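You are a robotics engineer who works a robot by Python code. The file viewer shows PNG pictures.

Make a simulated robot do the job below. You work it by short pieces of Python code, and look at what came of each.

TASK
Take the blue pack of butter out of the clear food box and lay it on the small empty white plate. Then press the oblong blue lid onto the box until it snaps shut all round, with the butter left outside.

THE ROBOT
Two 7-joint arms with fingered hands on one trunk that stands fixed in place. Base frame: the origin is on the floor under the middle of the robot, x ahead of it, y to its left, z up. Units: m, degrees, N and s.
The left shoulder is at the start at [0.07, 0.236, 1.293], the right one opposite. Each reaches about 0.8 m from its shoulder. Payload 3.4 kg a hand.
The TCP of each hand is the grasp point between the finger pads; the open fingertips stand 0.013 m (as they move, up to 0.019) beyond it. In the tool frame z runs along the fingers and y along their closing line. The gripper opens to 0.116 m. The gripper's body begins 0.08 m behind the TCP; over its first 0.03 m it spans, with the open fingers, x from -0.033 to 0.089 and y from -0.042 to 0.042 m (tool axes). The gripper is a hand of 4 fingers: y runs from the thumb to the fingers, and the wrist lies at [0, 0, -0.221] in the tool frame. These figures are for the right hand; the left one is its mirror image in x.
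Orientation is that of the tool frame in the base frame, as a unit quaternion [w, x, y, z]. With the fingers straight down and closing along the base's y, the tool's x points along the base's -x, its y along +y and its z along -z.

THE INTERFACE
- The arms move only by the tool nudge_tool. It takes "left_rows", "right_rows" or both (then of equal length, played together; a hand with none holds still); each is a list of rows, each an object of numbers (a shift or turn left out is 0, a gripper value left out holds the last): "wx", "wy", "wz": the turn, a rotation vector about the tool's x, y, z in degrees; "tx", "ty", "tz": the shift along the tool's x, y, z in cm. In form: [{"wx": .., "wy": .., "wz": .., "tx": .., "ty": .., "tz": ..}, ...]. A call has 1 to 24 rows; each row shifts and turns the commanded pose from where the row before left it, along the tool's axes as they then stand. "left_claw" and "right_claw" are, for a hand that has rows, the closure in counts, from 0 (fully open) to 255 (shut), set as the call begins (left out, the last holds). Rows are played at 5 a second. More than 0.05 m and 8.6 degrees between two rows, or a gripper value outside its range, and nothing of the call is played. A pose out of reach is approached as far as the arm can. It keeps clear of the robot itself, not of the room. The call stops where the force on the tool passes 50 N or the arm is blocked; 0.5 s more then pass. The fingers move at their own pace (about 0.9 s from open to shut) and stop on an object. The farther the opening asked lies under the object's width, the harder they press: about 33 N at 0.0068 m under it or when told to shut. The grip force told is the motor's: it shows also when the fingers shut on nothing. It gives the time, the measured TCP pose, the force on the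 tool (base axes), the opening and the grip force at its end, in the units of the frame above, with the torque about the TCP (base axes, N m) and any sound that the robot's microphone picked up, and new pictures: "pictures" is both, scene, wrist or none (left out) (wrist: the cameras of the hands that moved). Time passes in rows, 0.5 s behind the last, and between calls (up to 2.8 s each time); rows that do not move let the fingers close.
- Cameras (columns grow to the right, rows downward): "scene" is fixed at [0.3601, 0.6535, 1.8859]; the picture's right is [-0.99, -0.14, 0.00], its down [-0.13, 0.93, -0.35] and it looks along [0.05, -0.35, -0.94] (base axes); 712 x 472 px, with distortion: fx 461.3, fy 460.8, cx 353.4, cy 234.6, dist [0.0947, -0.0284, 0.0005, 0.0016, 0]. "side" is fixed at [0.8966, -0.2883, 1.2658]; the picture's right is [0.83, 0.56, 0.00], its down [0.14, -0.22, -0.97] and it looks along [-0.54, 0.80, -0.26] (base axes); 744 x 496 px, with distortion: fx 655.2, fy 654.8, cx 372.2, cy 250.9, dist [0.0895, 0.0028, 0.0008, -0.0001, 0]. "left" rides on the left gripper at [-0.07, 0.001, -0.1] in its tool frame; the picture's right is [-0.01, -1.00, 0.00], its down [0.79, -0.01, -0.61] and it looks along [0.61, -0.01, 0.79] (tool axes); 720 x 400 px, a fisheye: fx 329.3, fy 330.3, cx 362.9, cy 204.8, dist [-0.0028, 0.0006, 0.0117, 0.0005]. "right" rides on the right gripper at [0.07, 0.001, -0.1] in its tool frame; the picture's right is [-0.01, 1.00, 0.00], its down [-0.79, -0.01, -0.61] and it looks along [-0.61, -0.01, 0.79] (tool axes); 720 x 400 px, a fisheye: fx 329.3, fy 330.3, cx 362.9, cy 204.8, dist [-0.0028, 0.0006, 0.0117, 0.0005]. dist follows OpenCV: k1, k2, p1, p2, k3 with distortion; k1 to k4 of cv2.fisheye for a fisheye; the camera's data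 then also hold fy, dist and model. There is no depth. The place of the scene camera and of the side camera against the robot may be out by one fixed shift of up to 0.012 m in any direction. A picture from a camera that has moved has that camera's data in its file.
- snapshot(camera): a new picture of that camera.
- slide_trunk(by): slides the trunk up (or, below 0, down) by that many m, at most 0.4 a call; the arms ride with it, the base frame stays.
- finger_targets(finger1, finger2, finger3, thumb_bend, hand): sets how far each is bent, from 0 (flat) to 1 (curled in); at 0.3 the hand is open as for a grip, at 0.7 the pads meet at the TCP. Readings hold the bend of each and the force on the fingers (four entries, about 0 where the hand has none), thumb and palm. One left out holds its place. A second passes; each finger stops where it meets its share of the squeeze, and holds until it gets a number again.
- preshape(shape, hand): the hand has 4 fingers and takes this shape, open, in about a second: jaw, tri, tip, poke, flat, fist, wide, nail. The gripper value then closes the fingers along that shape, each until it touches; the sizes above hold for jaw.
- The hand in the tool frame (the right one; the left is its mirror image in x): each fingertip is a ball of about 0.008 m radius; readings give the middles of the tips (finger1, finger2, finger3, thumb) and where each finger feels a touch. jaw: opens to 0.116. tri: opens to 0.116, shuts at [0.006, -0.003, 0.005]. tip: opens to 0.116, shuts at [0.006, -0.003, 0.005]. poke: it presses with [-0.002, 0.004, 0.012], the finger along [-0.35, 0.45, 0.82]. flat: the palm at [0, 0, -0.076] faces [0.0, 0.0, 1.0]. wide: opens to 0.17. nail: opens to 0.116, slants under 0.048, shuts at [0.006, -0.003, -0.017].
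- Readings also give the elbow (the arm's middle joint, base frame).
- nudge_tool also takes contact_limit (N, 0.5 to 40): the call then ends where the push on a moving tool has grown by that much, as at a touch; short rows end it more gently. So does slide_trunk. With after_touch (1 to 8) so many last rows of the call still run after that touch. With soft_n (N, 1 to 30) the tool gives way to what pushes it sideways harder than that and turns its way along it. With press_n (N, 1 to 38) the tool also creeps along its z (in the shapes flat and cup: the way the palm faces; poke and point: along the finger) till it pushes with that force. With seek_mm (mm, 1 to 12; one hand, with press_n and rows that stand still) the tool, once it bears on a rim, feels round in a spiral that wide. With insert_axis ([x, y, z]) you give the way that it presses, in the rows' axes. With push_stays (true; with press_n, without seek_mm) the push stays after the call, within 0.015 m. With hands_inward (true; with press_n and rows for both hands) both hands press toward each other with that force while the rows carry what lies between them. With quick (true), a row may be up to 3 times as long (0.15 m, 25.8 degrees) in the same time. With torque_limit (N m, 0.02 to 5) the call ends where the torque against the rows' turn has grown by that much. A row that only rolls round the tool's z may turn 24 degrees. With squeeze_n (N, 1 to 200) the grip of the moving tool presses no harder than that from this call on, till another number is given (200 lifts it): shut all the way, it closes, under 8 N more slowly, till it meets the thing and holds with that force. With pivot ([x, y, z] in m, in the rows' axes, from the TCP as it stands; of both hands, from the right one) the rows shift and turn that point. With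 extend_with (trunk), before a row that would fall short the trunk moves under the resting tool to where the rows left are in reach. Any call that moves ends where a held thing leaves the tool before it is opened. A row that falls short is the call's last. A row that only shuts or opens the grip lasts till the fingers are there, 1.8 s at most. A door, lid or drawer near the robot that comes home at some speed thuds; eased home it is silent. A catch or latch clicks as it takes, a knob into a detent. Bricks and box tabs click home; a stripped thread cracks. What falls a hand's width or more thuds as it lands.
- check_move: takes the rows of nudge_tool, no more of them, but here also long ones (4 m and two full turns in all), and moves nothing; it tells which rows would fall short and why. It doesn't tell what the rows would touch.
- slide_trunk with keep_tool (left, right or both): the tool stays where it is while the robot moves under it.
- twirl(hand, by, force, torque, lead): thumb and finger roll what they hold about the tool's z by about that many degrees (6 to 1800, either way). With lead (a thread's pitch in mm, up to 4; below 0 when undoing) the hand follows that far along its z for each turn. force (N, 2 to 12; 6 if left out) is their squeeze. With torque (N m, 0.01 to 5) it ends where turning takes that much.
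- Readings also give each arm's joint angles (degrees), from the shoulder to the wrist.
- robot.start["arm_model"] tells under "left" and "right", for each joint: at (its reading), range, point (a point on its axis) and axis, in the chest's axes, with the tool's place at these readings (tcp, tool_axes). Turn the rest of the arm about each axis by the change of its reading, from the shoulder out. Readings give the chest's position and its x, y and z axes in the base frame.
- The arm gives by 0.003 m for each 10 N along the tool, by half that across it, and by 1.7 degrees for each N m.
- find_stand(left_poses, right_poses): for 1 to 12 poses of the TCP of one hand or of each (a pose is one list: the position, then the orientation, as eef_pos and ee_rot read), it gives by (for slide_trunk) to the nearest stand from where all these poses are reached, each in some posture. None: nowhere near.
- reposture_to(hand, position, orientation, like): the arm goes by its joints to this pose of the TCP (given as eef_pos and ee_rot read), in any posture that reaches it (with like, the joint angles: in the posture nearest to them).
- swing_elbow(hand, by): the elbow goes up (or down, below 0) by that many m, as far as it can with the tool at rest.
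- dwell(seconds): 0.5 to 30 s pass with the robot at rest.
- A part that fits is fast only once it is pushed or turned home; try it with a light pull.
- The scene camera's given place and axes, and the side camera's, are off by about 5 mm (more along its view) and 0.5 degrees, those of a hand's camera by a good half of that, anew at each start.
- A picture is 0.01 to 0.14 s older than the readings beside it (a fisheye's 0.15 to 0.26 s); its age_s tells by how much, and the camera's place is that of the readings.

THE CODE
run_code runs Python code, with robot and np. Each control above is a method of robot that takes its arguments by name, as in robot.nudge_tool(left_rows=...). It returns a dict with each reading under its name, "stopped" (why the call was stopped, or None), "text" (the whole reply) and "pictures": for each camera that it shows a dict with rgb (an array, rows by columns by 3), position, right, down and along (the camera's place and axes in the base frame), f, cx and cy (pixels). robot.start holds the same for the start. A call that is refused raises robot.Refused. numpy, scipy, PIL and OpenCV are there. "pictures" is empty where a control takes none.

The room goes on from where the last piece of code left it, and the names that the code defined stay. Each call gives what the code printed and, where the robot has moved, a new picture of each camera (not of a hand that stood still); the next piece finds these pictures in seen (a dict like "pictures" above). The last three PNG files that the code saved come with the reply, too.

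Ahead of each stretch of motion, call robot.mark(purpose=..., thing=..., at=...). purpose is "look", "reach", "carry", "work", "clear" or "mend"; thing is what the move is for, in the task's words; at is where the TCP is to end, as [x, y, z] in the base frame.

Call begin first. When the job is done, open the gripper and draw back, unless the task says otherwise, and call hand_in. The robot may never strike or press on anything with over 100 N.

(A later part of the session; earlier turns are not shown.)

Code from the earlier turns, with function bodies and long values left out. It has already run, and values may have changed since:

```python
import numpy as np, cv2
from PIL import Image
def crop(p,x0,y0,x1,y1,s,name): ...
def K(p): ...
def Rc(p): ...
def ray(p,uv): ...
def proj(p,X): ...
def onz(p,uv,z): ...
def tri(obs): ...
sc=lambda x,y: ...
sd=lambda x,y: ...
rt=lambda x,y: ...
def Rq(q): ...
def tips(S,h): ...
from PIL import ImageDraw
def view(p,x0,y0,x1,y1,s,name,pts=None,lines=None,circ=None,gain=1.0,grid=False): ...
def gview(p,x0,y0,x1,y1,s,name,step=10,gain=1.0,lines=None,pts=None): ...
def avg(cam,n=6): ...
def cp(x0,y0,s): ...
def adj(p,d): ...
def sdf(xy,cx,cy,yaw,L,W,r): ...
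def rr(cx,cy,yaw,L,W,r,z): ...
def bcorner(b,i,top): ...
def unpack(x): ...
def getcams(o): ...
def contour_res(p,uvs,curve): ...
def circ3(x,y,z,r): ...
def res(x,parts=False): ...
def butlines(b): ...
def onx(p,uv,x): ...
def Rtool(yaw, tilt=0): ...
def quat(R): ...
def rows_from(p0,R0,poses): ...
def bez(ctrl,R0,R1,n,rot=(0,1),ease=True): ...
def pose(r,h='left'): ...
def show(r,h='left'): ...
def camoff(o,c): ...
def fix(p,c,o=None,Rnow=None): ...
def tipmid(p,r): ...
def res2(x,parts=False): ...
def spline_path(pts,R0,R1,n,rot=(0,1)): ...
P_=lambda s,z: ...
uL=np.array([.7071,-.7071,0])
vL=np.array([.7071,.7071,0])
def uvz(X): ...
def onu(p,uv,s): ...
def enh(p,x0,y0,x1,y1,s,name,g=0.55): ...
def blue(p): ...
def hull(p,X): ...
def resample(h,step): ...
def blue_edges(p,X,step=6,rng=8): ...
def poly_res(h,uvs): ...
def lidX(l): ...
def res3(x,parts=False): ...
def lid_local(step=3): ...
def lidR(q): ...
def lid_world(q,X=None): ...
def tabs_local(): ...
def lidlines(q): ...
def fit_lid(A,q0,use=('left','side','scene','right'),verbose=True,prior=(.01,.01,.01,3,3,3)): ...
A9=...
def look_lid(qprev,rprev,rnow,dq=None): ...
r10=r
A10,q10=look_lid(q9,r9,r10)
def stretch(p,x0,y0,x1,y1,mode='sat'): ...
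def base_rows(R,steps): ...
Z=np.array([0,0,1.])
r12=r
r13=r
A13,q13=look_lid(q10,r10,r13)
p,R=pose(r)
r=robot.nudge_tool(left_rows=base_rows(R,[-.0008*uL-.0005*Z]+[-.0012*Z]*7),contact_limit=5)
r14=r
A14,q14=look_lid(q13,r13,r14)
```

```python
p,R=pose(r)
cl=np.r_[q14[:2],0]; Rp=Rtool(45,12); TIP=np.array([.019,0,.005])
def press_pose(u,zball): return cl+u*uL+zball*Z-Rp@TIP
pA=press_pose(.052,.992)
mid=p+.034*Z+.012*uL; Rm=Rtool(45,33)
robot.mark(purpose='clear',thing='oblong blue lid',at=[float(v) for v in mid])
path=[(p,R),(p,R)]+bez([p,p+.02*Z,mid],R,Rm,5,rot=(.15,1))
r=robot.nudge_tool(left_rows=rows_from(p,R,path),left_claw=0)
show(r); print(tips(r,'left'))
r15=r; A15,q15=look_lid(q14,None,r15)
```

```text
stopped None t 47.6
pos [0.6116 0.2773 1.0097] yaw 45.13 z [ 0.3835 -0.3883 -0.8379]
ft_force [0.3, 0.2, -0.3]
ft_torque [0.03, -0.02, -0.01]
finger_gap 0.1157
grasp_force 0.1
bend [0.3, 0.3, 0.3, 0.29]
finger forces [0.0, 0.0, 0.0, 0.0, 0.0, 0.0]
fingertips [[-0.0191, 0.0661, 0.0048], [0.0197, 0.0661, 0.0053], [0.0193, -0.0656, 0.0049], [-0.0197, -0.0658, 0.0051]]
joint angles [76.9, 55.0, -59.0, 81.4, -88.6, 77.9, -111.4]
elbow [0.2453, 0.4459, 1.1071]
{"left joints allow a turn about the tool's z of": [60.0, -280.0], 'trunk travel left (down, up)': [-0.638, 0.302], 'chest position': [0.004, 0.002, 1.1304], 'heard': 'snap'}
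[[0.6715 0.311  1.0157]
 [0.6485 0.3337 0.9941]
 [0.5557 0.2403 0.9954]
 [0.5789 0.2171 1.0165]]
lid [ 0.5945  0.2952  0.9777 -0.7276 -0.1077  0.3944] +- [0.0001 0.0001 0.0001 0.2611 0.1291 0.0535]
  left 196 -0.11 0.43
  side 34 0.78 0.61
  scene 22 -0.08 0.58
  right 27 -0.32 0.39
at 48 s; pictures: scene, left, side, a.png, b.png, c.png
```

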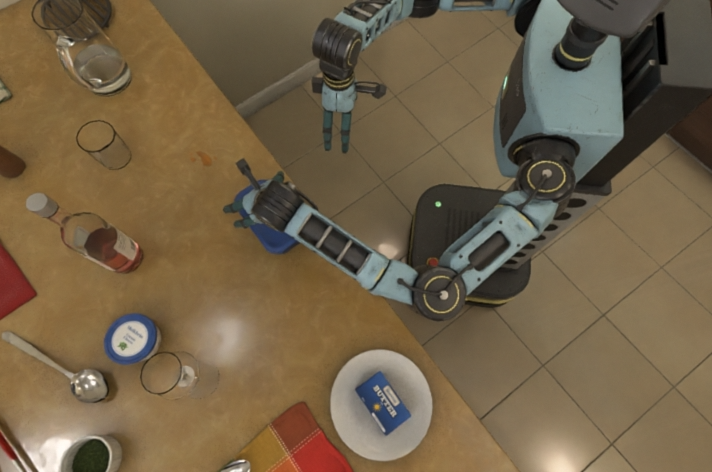

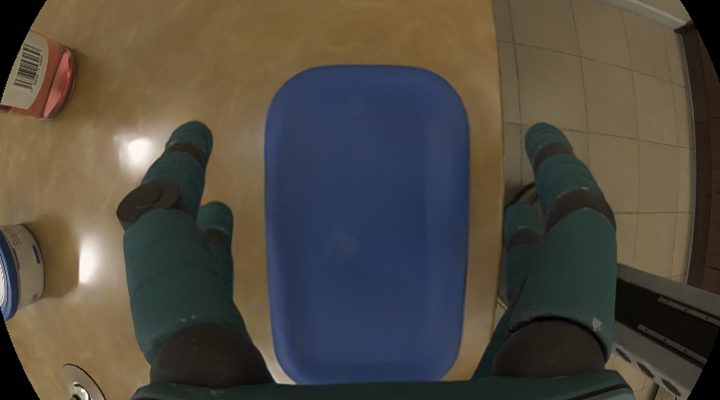

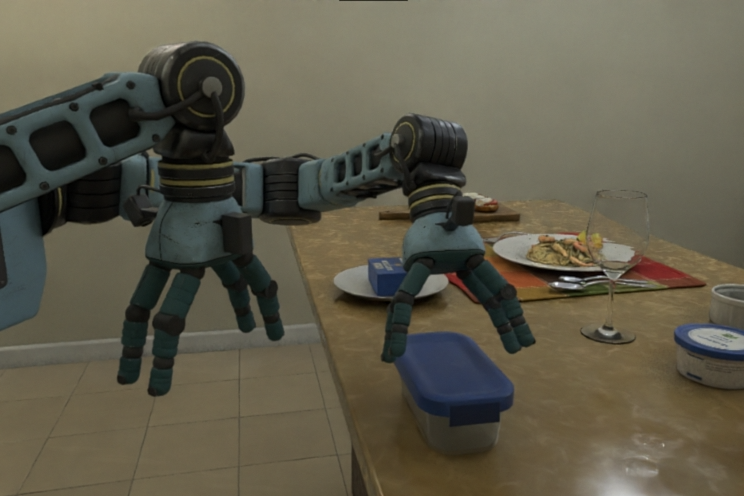

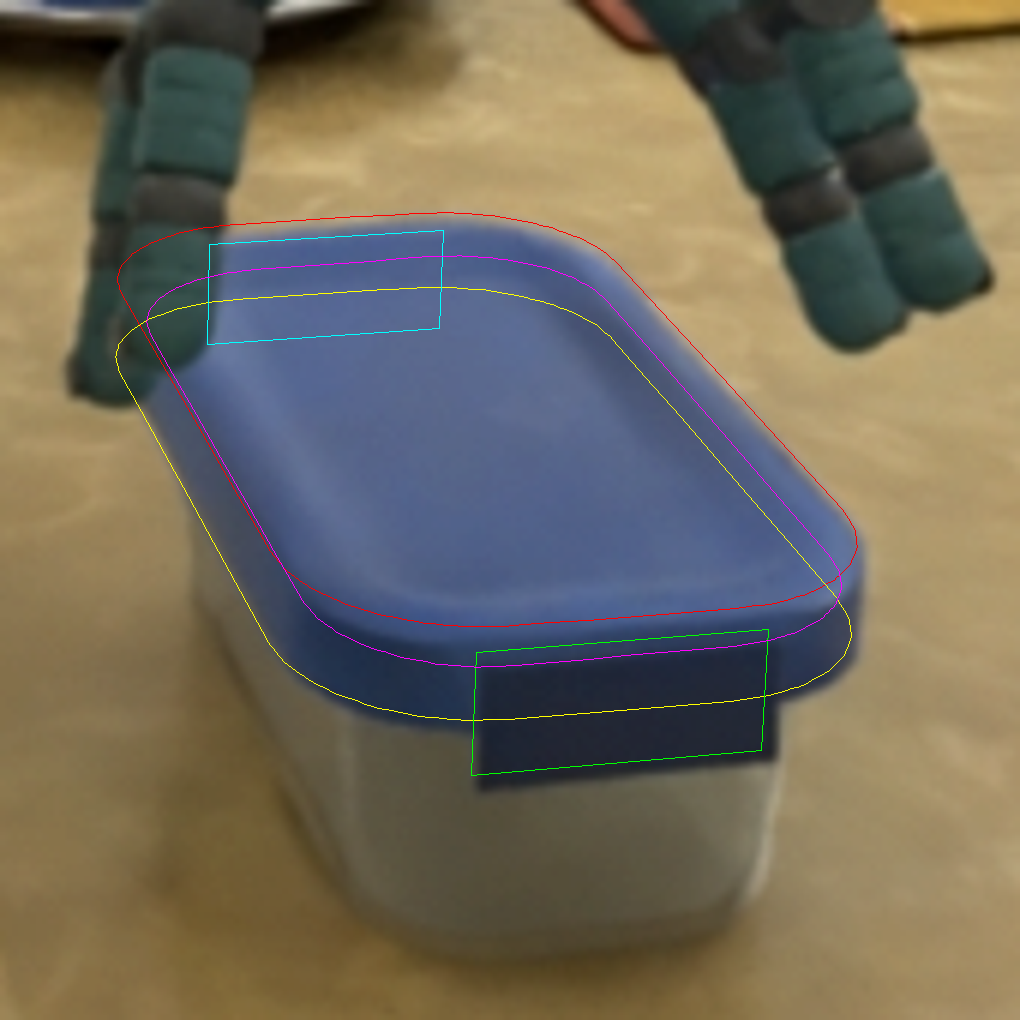

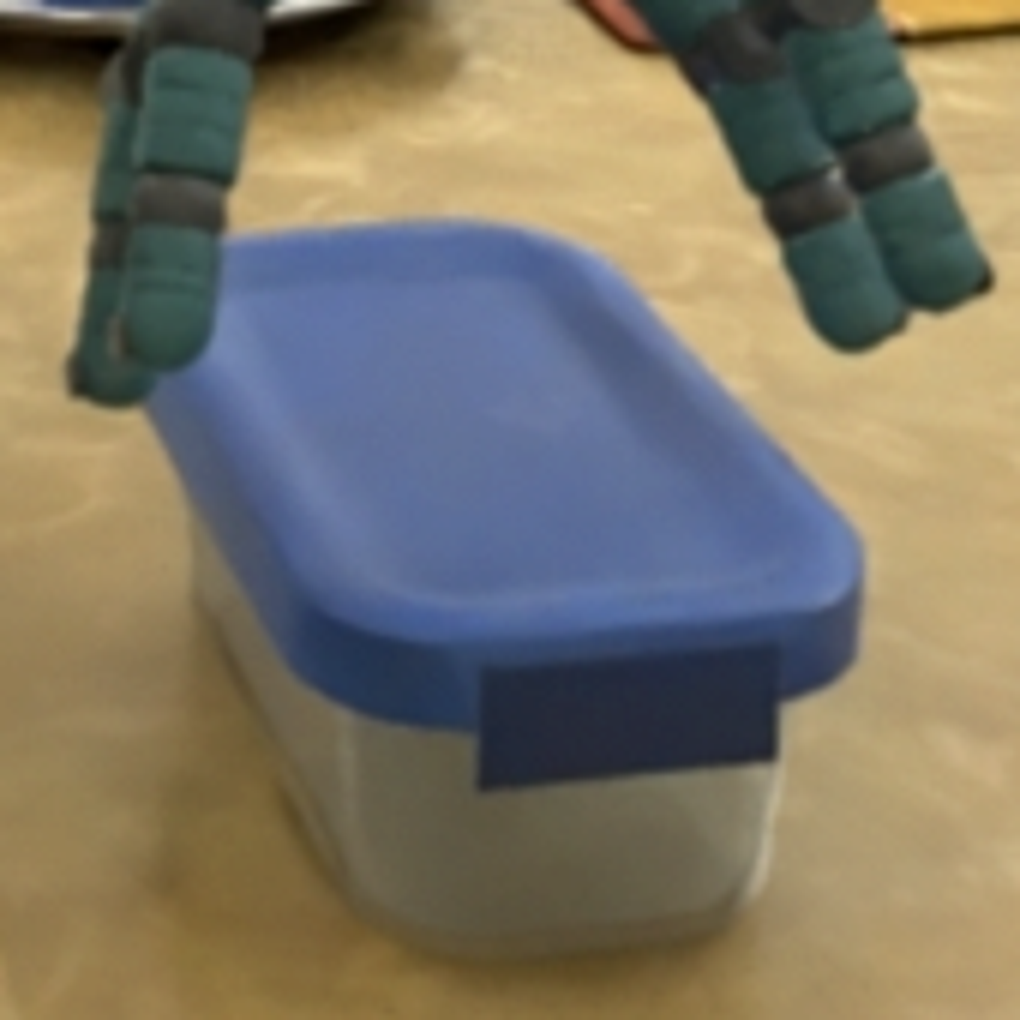

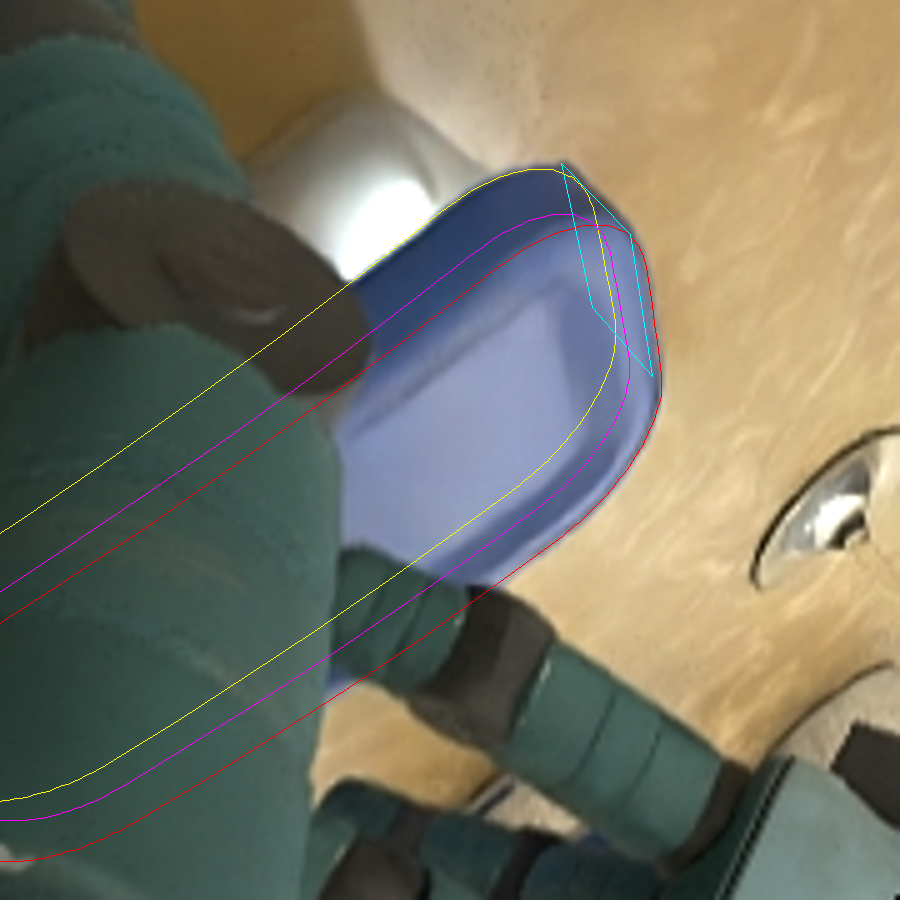

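```python
p,R=pose(r)
pA=press_pose(.052,.990)
path=bez([p,(p+pA)/2+.008*Z,pA+.012*Z,pA],R,Rp,7,rot=(0,.9))
rows=rows_from(p,R,path)
print(np.array([q+Q@TIP for q,Q in path]))
chk=robot.check_move(left_rows=rows)['text']; print(chk)
if chk.startswith('every'):
    robot.mark(purpose='reach',thing='oblong blue lid',at=[float(v) for v in pA])
    r=robot.nudge_tool(left_rows=rows,left_claw=255)
    show(r); print(tips(r,'left'))
```

```text
[[0.6046 0.2843 0.9961]
 [0.6092 0.28   0.9974]
 [0.6151 0.2744 0.9987]
 [0.6216 0.2683 0.999 ]
 [0.6274 0.2629 0.9975]
 [0.6308 0.2596 0.9936]
 [0.6314 0.2591 0.99  ]]
every row is in reach
left fingertips at the last pose, as now bent (base frame): [[0.705, 0.28, 0.997], [0.679, 0.306, 0.989], [0.586, 0.212, 0.989], [0.612, 0.186, 0.997]]
stopped None t 49.6
pos [0.6459 0.2469 0.9984] yaw 45.04 z [ 0.1445 -0.1502 -0.978 ]
ft_force [-0.9, -0.3, 0.9]
ft_torque [0.03, -0.02, 0.0]
finger_gap 0.0707
grasp_force 0.0
bend [0.47, 0.45, 0.45, 0.46]
finger forces [0.0, 0.1, 0.1, 0.0, 0.0, 0.0]
fingertips [[-0.0197, 0.0403, 0.0053], [0.0192, 0.0444, 0.0047], [0.0186, -0.0454, 0.0053], [-0.0188, -0.0418, 0.0054]]
joint angles [90.1, 29.2, -69.4, 49.7, -98.2, 94.8, -115.3]
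elbow [0.3226, 0.3454, 1.1425]
{"left joints allow a turn about the tool's z of": [50.0, -290.0], 'trunk travel left (down, up)': [-0.638, 0.302], 'chest position': [0.0046, 0.0015, 1.1314]}
[[0.6888 0.261  0.9972]
 [0.6646 0.2909 0.9896]
 [0.6017 0.2268 0.9895]
 [0.6302 0.2035 0.9972]]
at 50 s; pictures: scene, left, side
```

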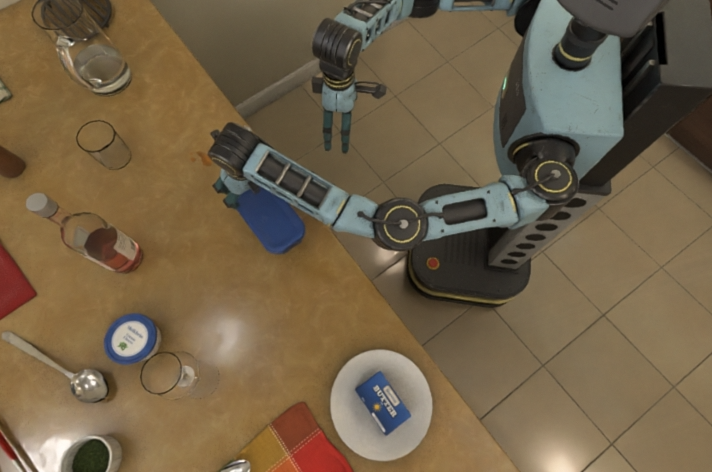

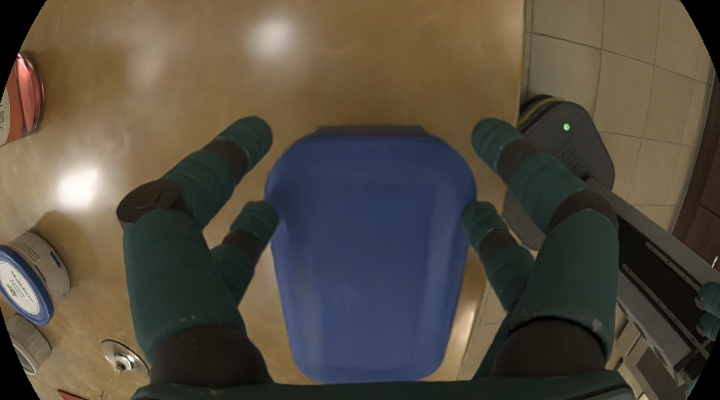

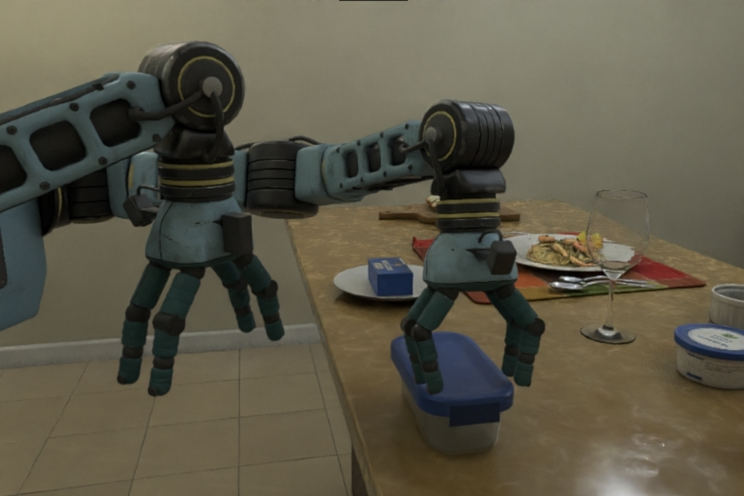

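```python
s=robot.snapshot(camera='left'); print(s['text'],s['taken']); Image.fromarray(s['pictures']['left']['rgb']).save('a.png')
```

```text
taken
at 52 s; pictures: a.png
```

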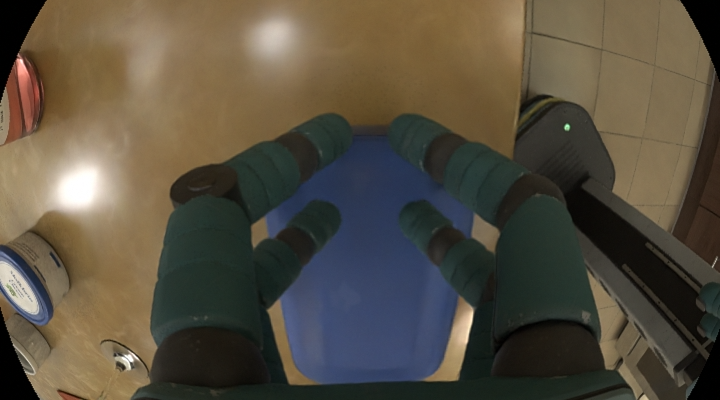

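```python
p,R=pose(r); ax=[float(v) for v in R.T@(-Z)]
robot.mark(purpose='work',thing='oblong blue lid',at=[float(v) for v in p-.009*Z])
r=robot.nudge_tool(left_rows=[{}]*9,press_n=35,insert_axis=ax)
show(r); print(r.get('left_touch')); print(tips(r,'left'))
r16=r; A16,q16=look_lid(q14,None,r16)
```

```text
stopped None t 53.5
pos [0.6427 0.2452 0.9886] yaw 44.92 z [ 0.1485 -0.135  -0.9797]
ft_force [4.8, -0.8, 34.4]
ft_torque [0.56, 0.4, -0.04]
finger_gap 0.0002
grasp_force 14.3
bend [0.71, 0.71, 0.72, 0.7]
finger forces [0.0, 32.1, 24.7, 0.0, 0.2, 0.0]
fingertips [[-0.0195, 0.0056, 0.0045], [0.0187, 0.0063, 0.0021], [0.0184, -0.0048, 0.0022], [-0.0185, -0.0035, 0.0034]]
joint angles [89.0, 29.1, -70.0, 49.7, -98.8, 93.5, -115.6]
elbow [0.3225, 0.3434, 1.1353]
{"left joints allow a turn about the tool's z of": [50.0, -290.0], 'trunk travel left (down, up)': [-0.638, 0.302], 'chest position': [0.0003, -0.0006, 1.1318]}
[None, [0.0218, 0.0037, 0.0082], [0.0212, -0.0023, 0.0077], None]
[[0.6608 0.235  0.9882]
 [0.6346 0.2624 0.9829]
 [0.6269 0.2543 0.9827]
 [0.6535 0.2294 0.9889]]
lid [ 0.5956  0.2949  0.976  -0.0755 -0.2311 -0.0217] +- [0.0002 0.0002 0.0002 0.2592 0.177  0.1494]
  left 10 0.0 0.33
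  side 22 0.05 0.35
  scene 29 0.0 0.25
  right 35 -0.02 0.24
at 54 s; pictures: scene, left, side, a.png, b.png, c.png
```

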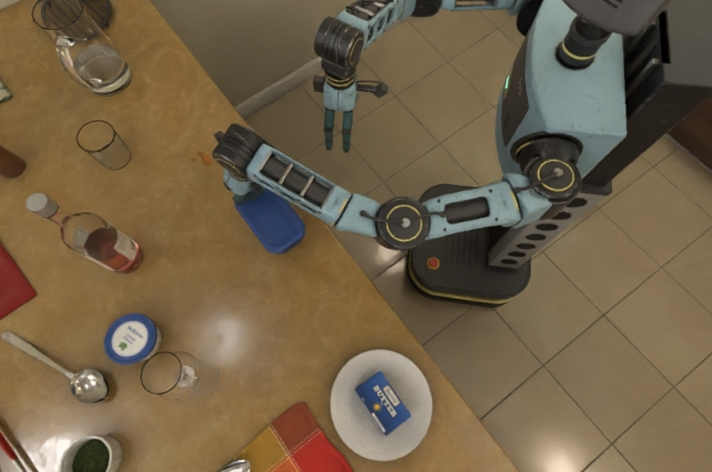

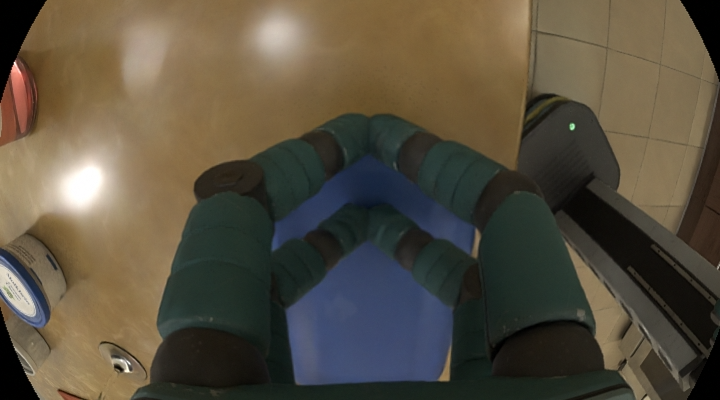

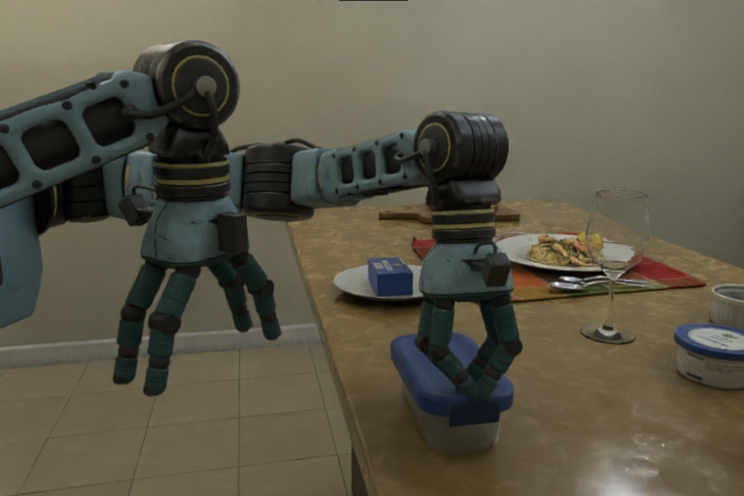

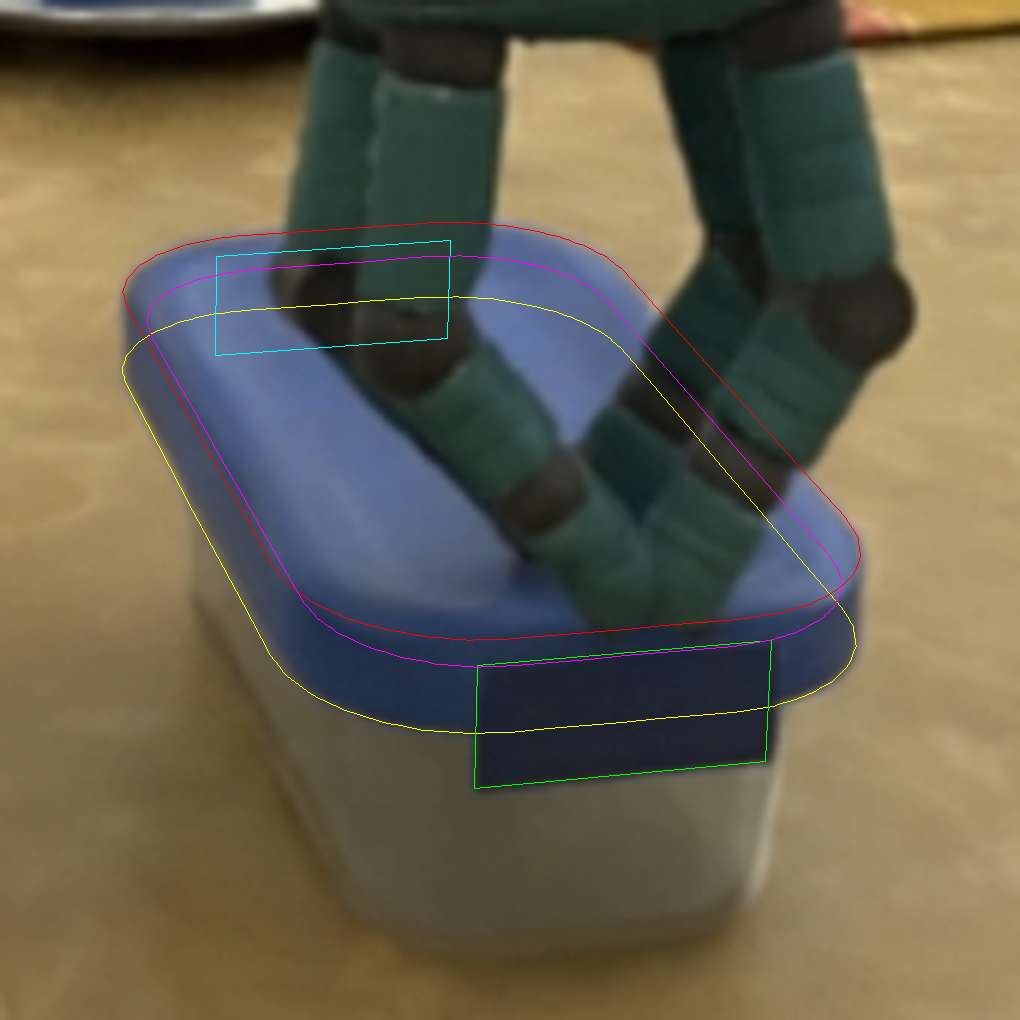

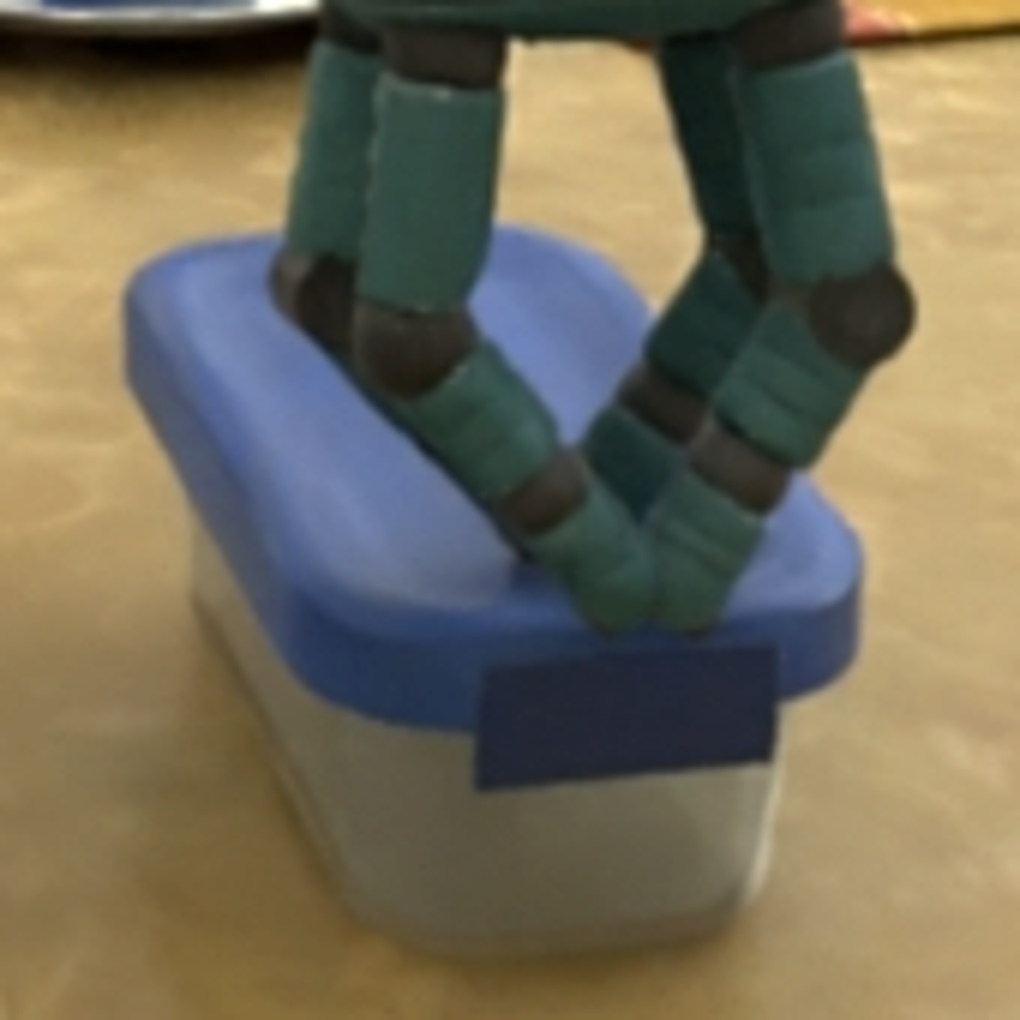

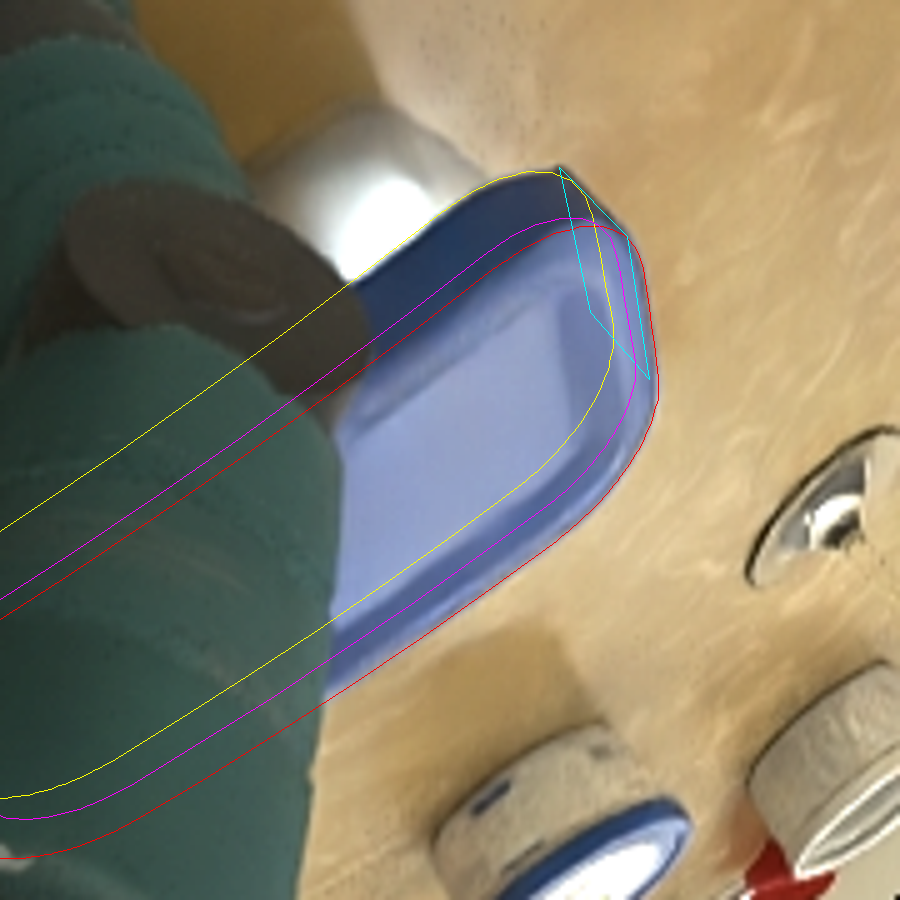

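```python
p,R=pose(r)
pB=press_pose(-.052,.990)
rel=[q for q,_ in spline_path([0*Z,.022*Z-.001*uL,.031*Z-.025*uL,.033*Z-.055*uL,.029*Z-.092*uL,.021*Z-.104*uL],Rp,Rp,9)]
steps=np.diff(np.r_[[0*Z],rel],axis=0); print(np.array(rel))
robot.mark(purpose='reach',thing='oblong blue lid',at=[float(v) for v in pB])
r=robot.nudge_tool(left_rows=base_rows(Rp,steps))
show(r); print(tips(r,'left'))
p,R=pose(r)
if abs(r['left_ft_force'][2])<4 and np.linalg.norm((p-pB)[:2])<.005:
    robot.mark(purpose='work',thing='oblong blue lid',at=[float(v) for v in pB-.009*Z])
    r=robot.nudge_tool(left_rows=[{}]*9,press_n=35,insert_axis=[float(v) for v in R.T@(-Z)])
    show(r); print(r.get('left_touch')); print(tips(r,'left'))
    r17=r; A17,q17=look_lid(q16,None,r17)
```

```text
[[-0.      0.      0.007 ]
 [-0.0005  0.0005  0.0196]
 [-0.0092  0.0092  0.0287]
 [-0.0225  0.0225  0.0317]
 [-0.0365  0.0365  0.033 ]
 [-0.0499  0.0499  0.0323]
 [-0.0616  0.0616  0.03  ]
 [-0.0698  0.0698  0.0255]
 [-0.0735  0.0735  0.021 ]]
stopped None t 55.8
pos [0.5715 0.3204 0.9938] yaw 45.44 z [ 0.1473 -0.1442 -0.9785]
ft_force [0.9, -0.2, 0.1]
ft_torque [-0.01, 0.02, -0.02]
finger_gap 0.0002
grasp_force 14.2
bend [0.71, 0.72, 0.72, 0.7]
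finger forces [0.0, 0.0, 0.0, 0.0, 0.0, 0.0]
fingertips [[-0.0195, 0.0056, 0.0045], [0.0189, 0.0054, 0.0026], [0.0187, -0.0049, 0.0025], [-0.0185, -0.0035, 0.0034]]
joint angles [84.2, 52.8, -66.4, 78.0, -93.7, 96.5, -110.5]
elbow [0.2573, 0.4369, 1.126]
{"left joints allow a turn about the tool's z of": [60.0, -280.0], 'trunk travel left (down, up)': [-0.638, 0.302], 'chest position': [0.0043, 0.0012, 1.132]}
[[0.5897 0.3104 0.9934]
 [0.5625 0.3369 0.9874]
 [0.5554 0.3294 0.9875]
 [0.5824 0.3047 0.9943]]
stopped None t 57.8
pos [0.57   0.3188 0.9881] yaw 45.29 z [ 0.1469 -0.1294 -0.9806]
ft_force [3.5, 1.1, 33.2]
ft_torque [0.6, 0.36, -0.05]
finger_gap 0.0002
grasp_force 14.9
bend [0.71, 0.71, 0.72, 0.7]
finger forces [0.0, 32.5, 25.3, 0.0, 0.0, 0.0]
fingertips [[-0.0195, 0.0056, 0.0045], [0.0187, 0.006, 0.0017], [0.0187, -0.0037, 0.0021], [-0.0185, -0.0035, 0.0034]]
joint angles [83.6, 52.3, -66.8, 77.4, -94.6, 95.9, -110.9]
elbow [0.2596, 0.4377, 1.1191]
{"left joints allow a turn about the tool's z of": [60.0, -280.0], 'trunk travel left (down, up)': [-0.638, 0.302], 'chest position': [-0.001, -0.0004, 1.1322]}
[None, [0.0224, 0.0043, 0.0078], [0.0206, -0.0021, 0.007], None]
[[0.5882 0.3087 0.9876]
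 [0.5615 0.3358 0.9828]
 [0.5547 0.3288 0.9823]
 [0.5809 0.3031 0.9883]]
lid [ 0.5944  0.2953  0.9767 -0.6496 -0.6606  0.2969] +- [0.0001 0.0002 0.0001 0.2644 0.1401 0.0856]
  left 105 -0.02 0.45
  side 28 0.19 0.56
  scene 27 -0.15 0.38
  right 18 0.39 0.55
at 58 s; pictures: scene, left, side, a.png, b.png, c.png
```

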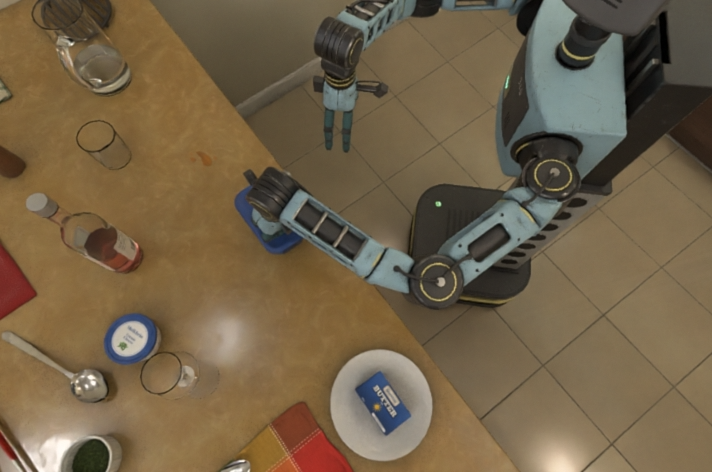

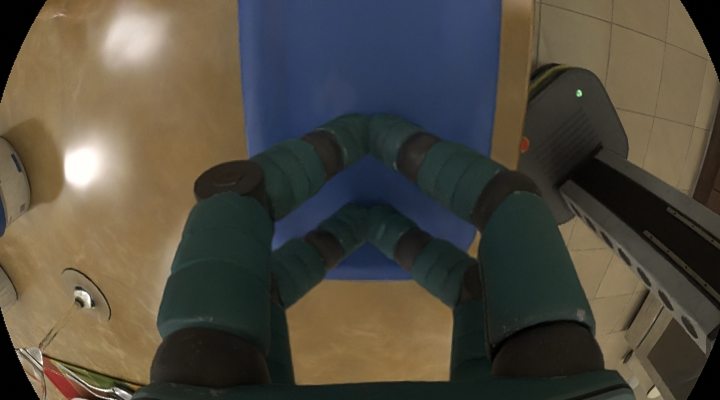

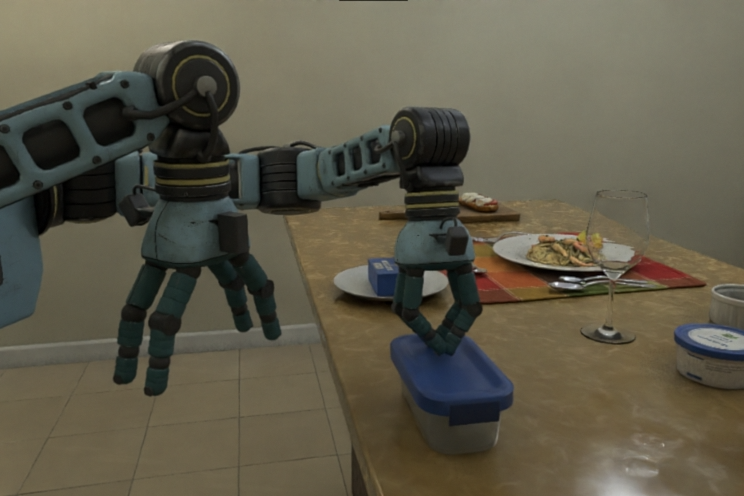

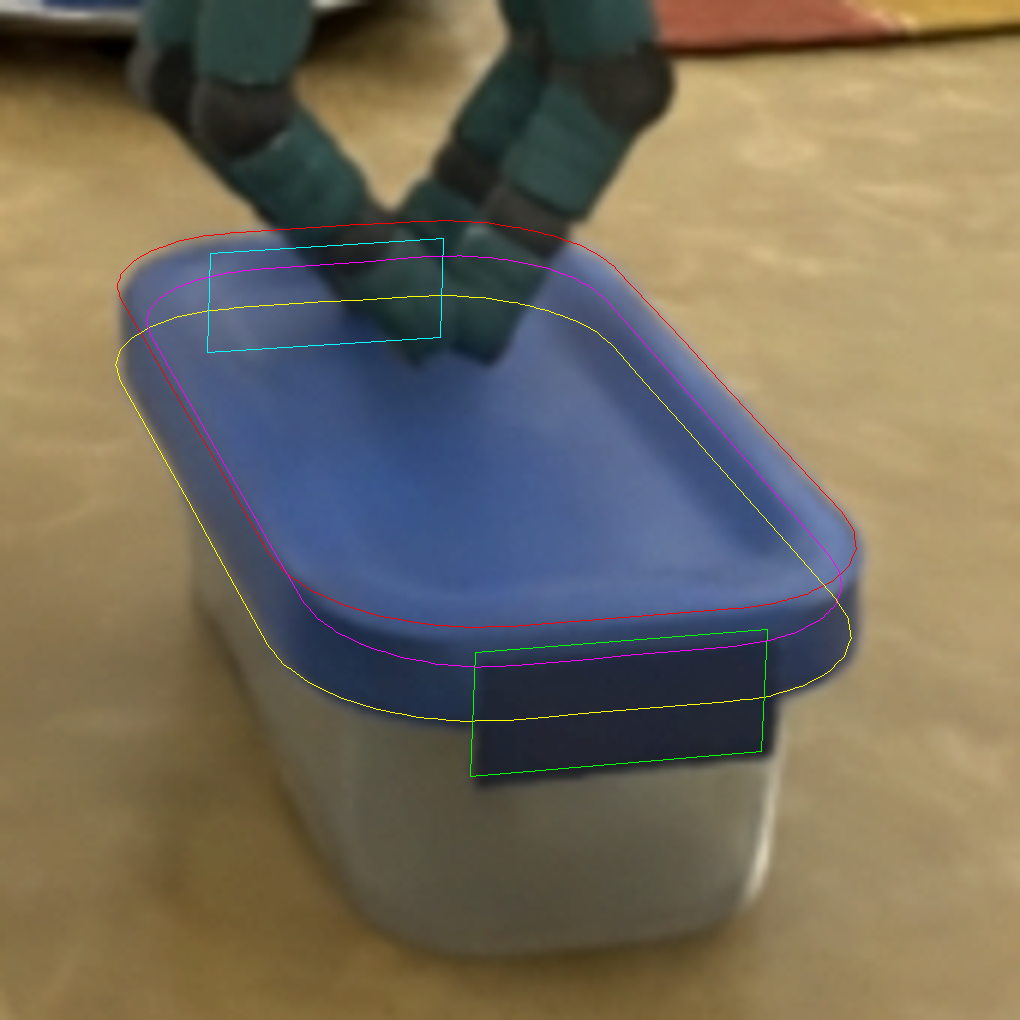

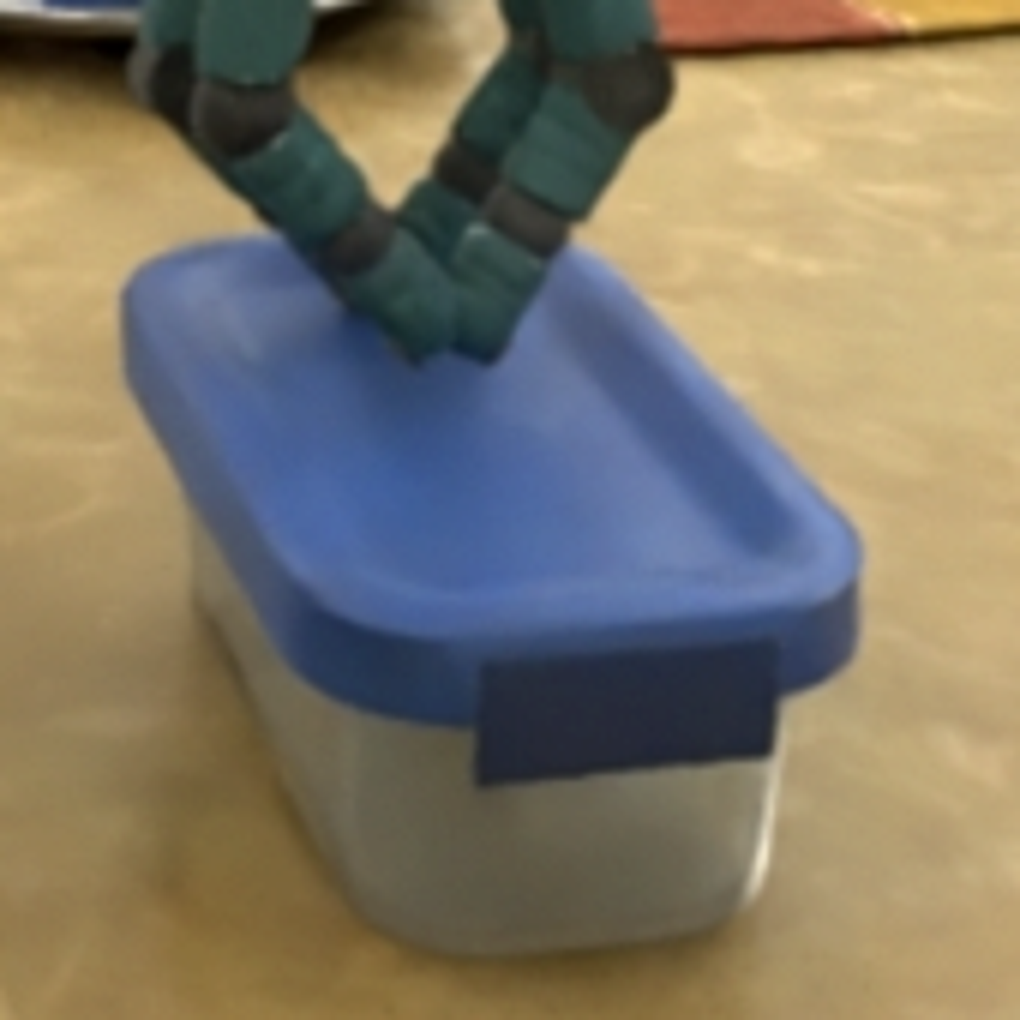

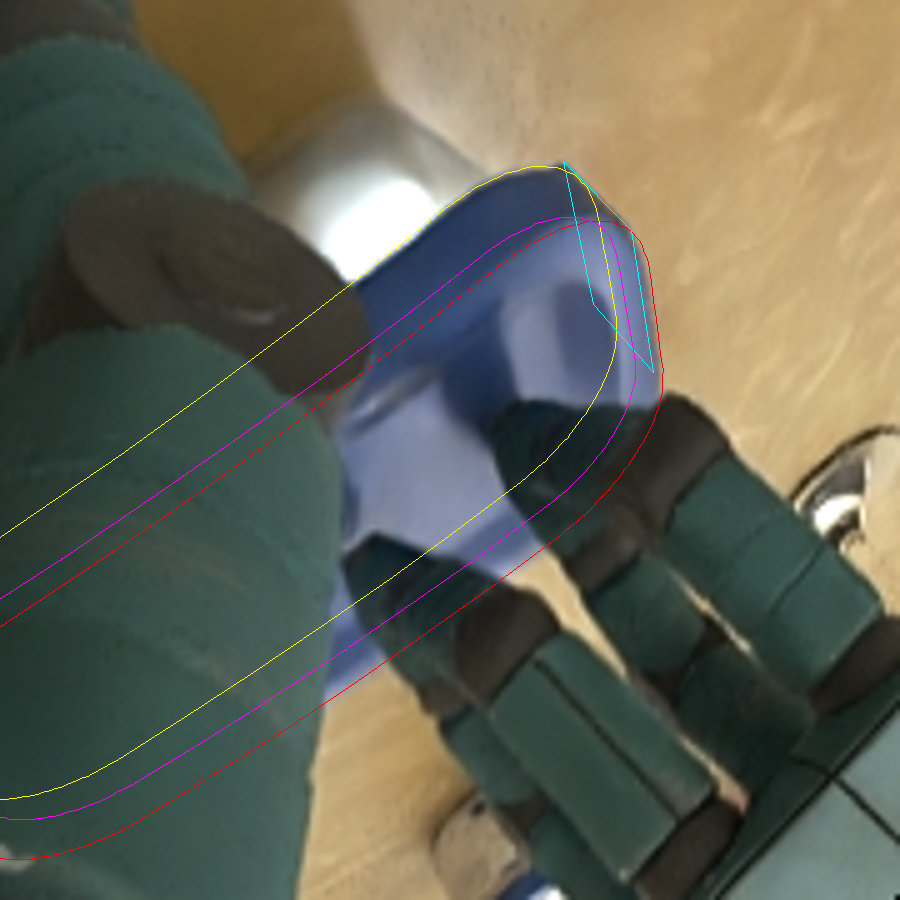

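```python
def tile(items,cam,box,s,name,cols=3,g=0.6):
    x0,y0,x1,y1=box; W,H=(x1-x0)*s,(y1-y0)*s; rows_=(len(items)+cols-1)//cols
    im=Image.new('RGB',(W*cols,H*rows_))
    for i,(lab,A) in enumerate(items):
        a=(255*(A[cam]['rgb'][y0:y1,x0:x1]/255.)**g).astype(np.uint8)
        t=Image.fromarray(a).resize((W,H),Image.LANCZOS); ImageDraw.Draw(t).text((4,4),lab,fill='white'); im.paste(t,((i%cols)*W,(i//cols)*H))
    im.save(name)
items=[('free',A9),('on rim',A10),('one end down',A13),('down',A14),('after snap',A15),('press R',A16),('press L',A17)]
tile(items,'right',(635,172,685,222),8,'a.png',cols=4)
tile(items,'side',(440,375,520,435),6,'b.png',cols=3,g=0.5)
```

```text
at 58 s; pictures: a.png, b.png
```

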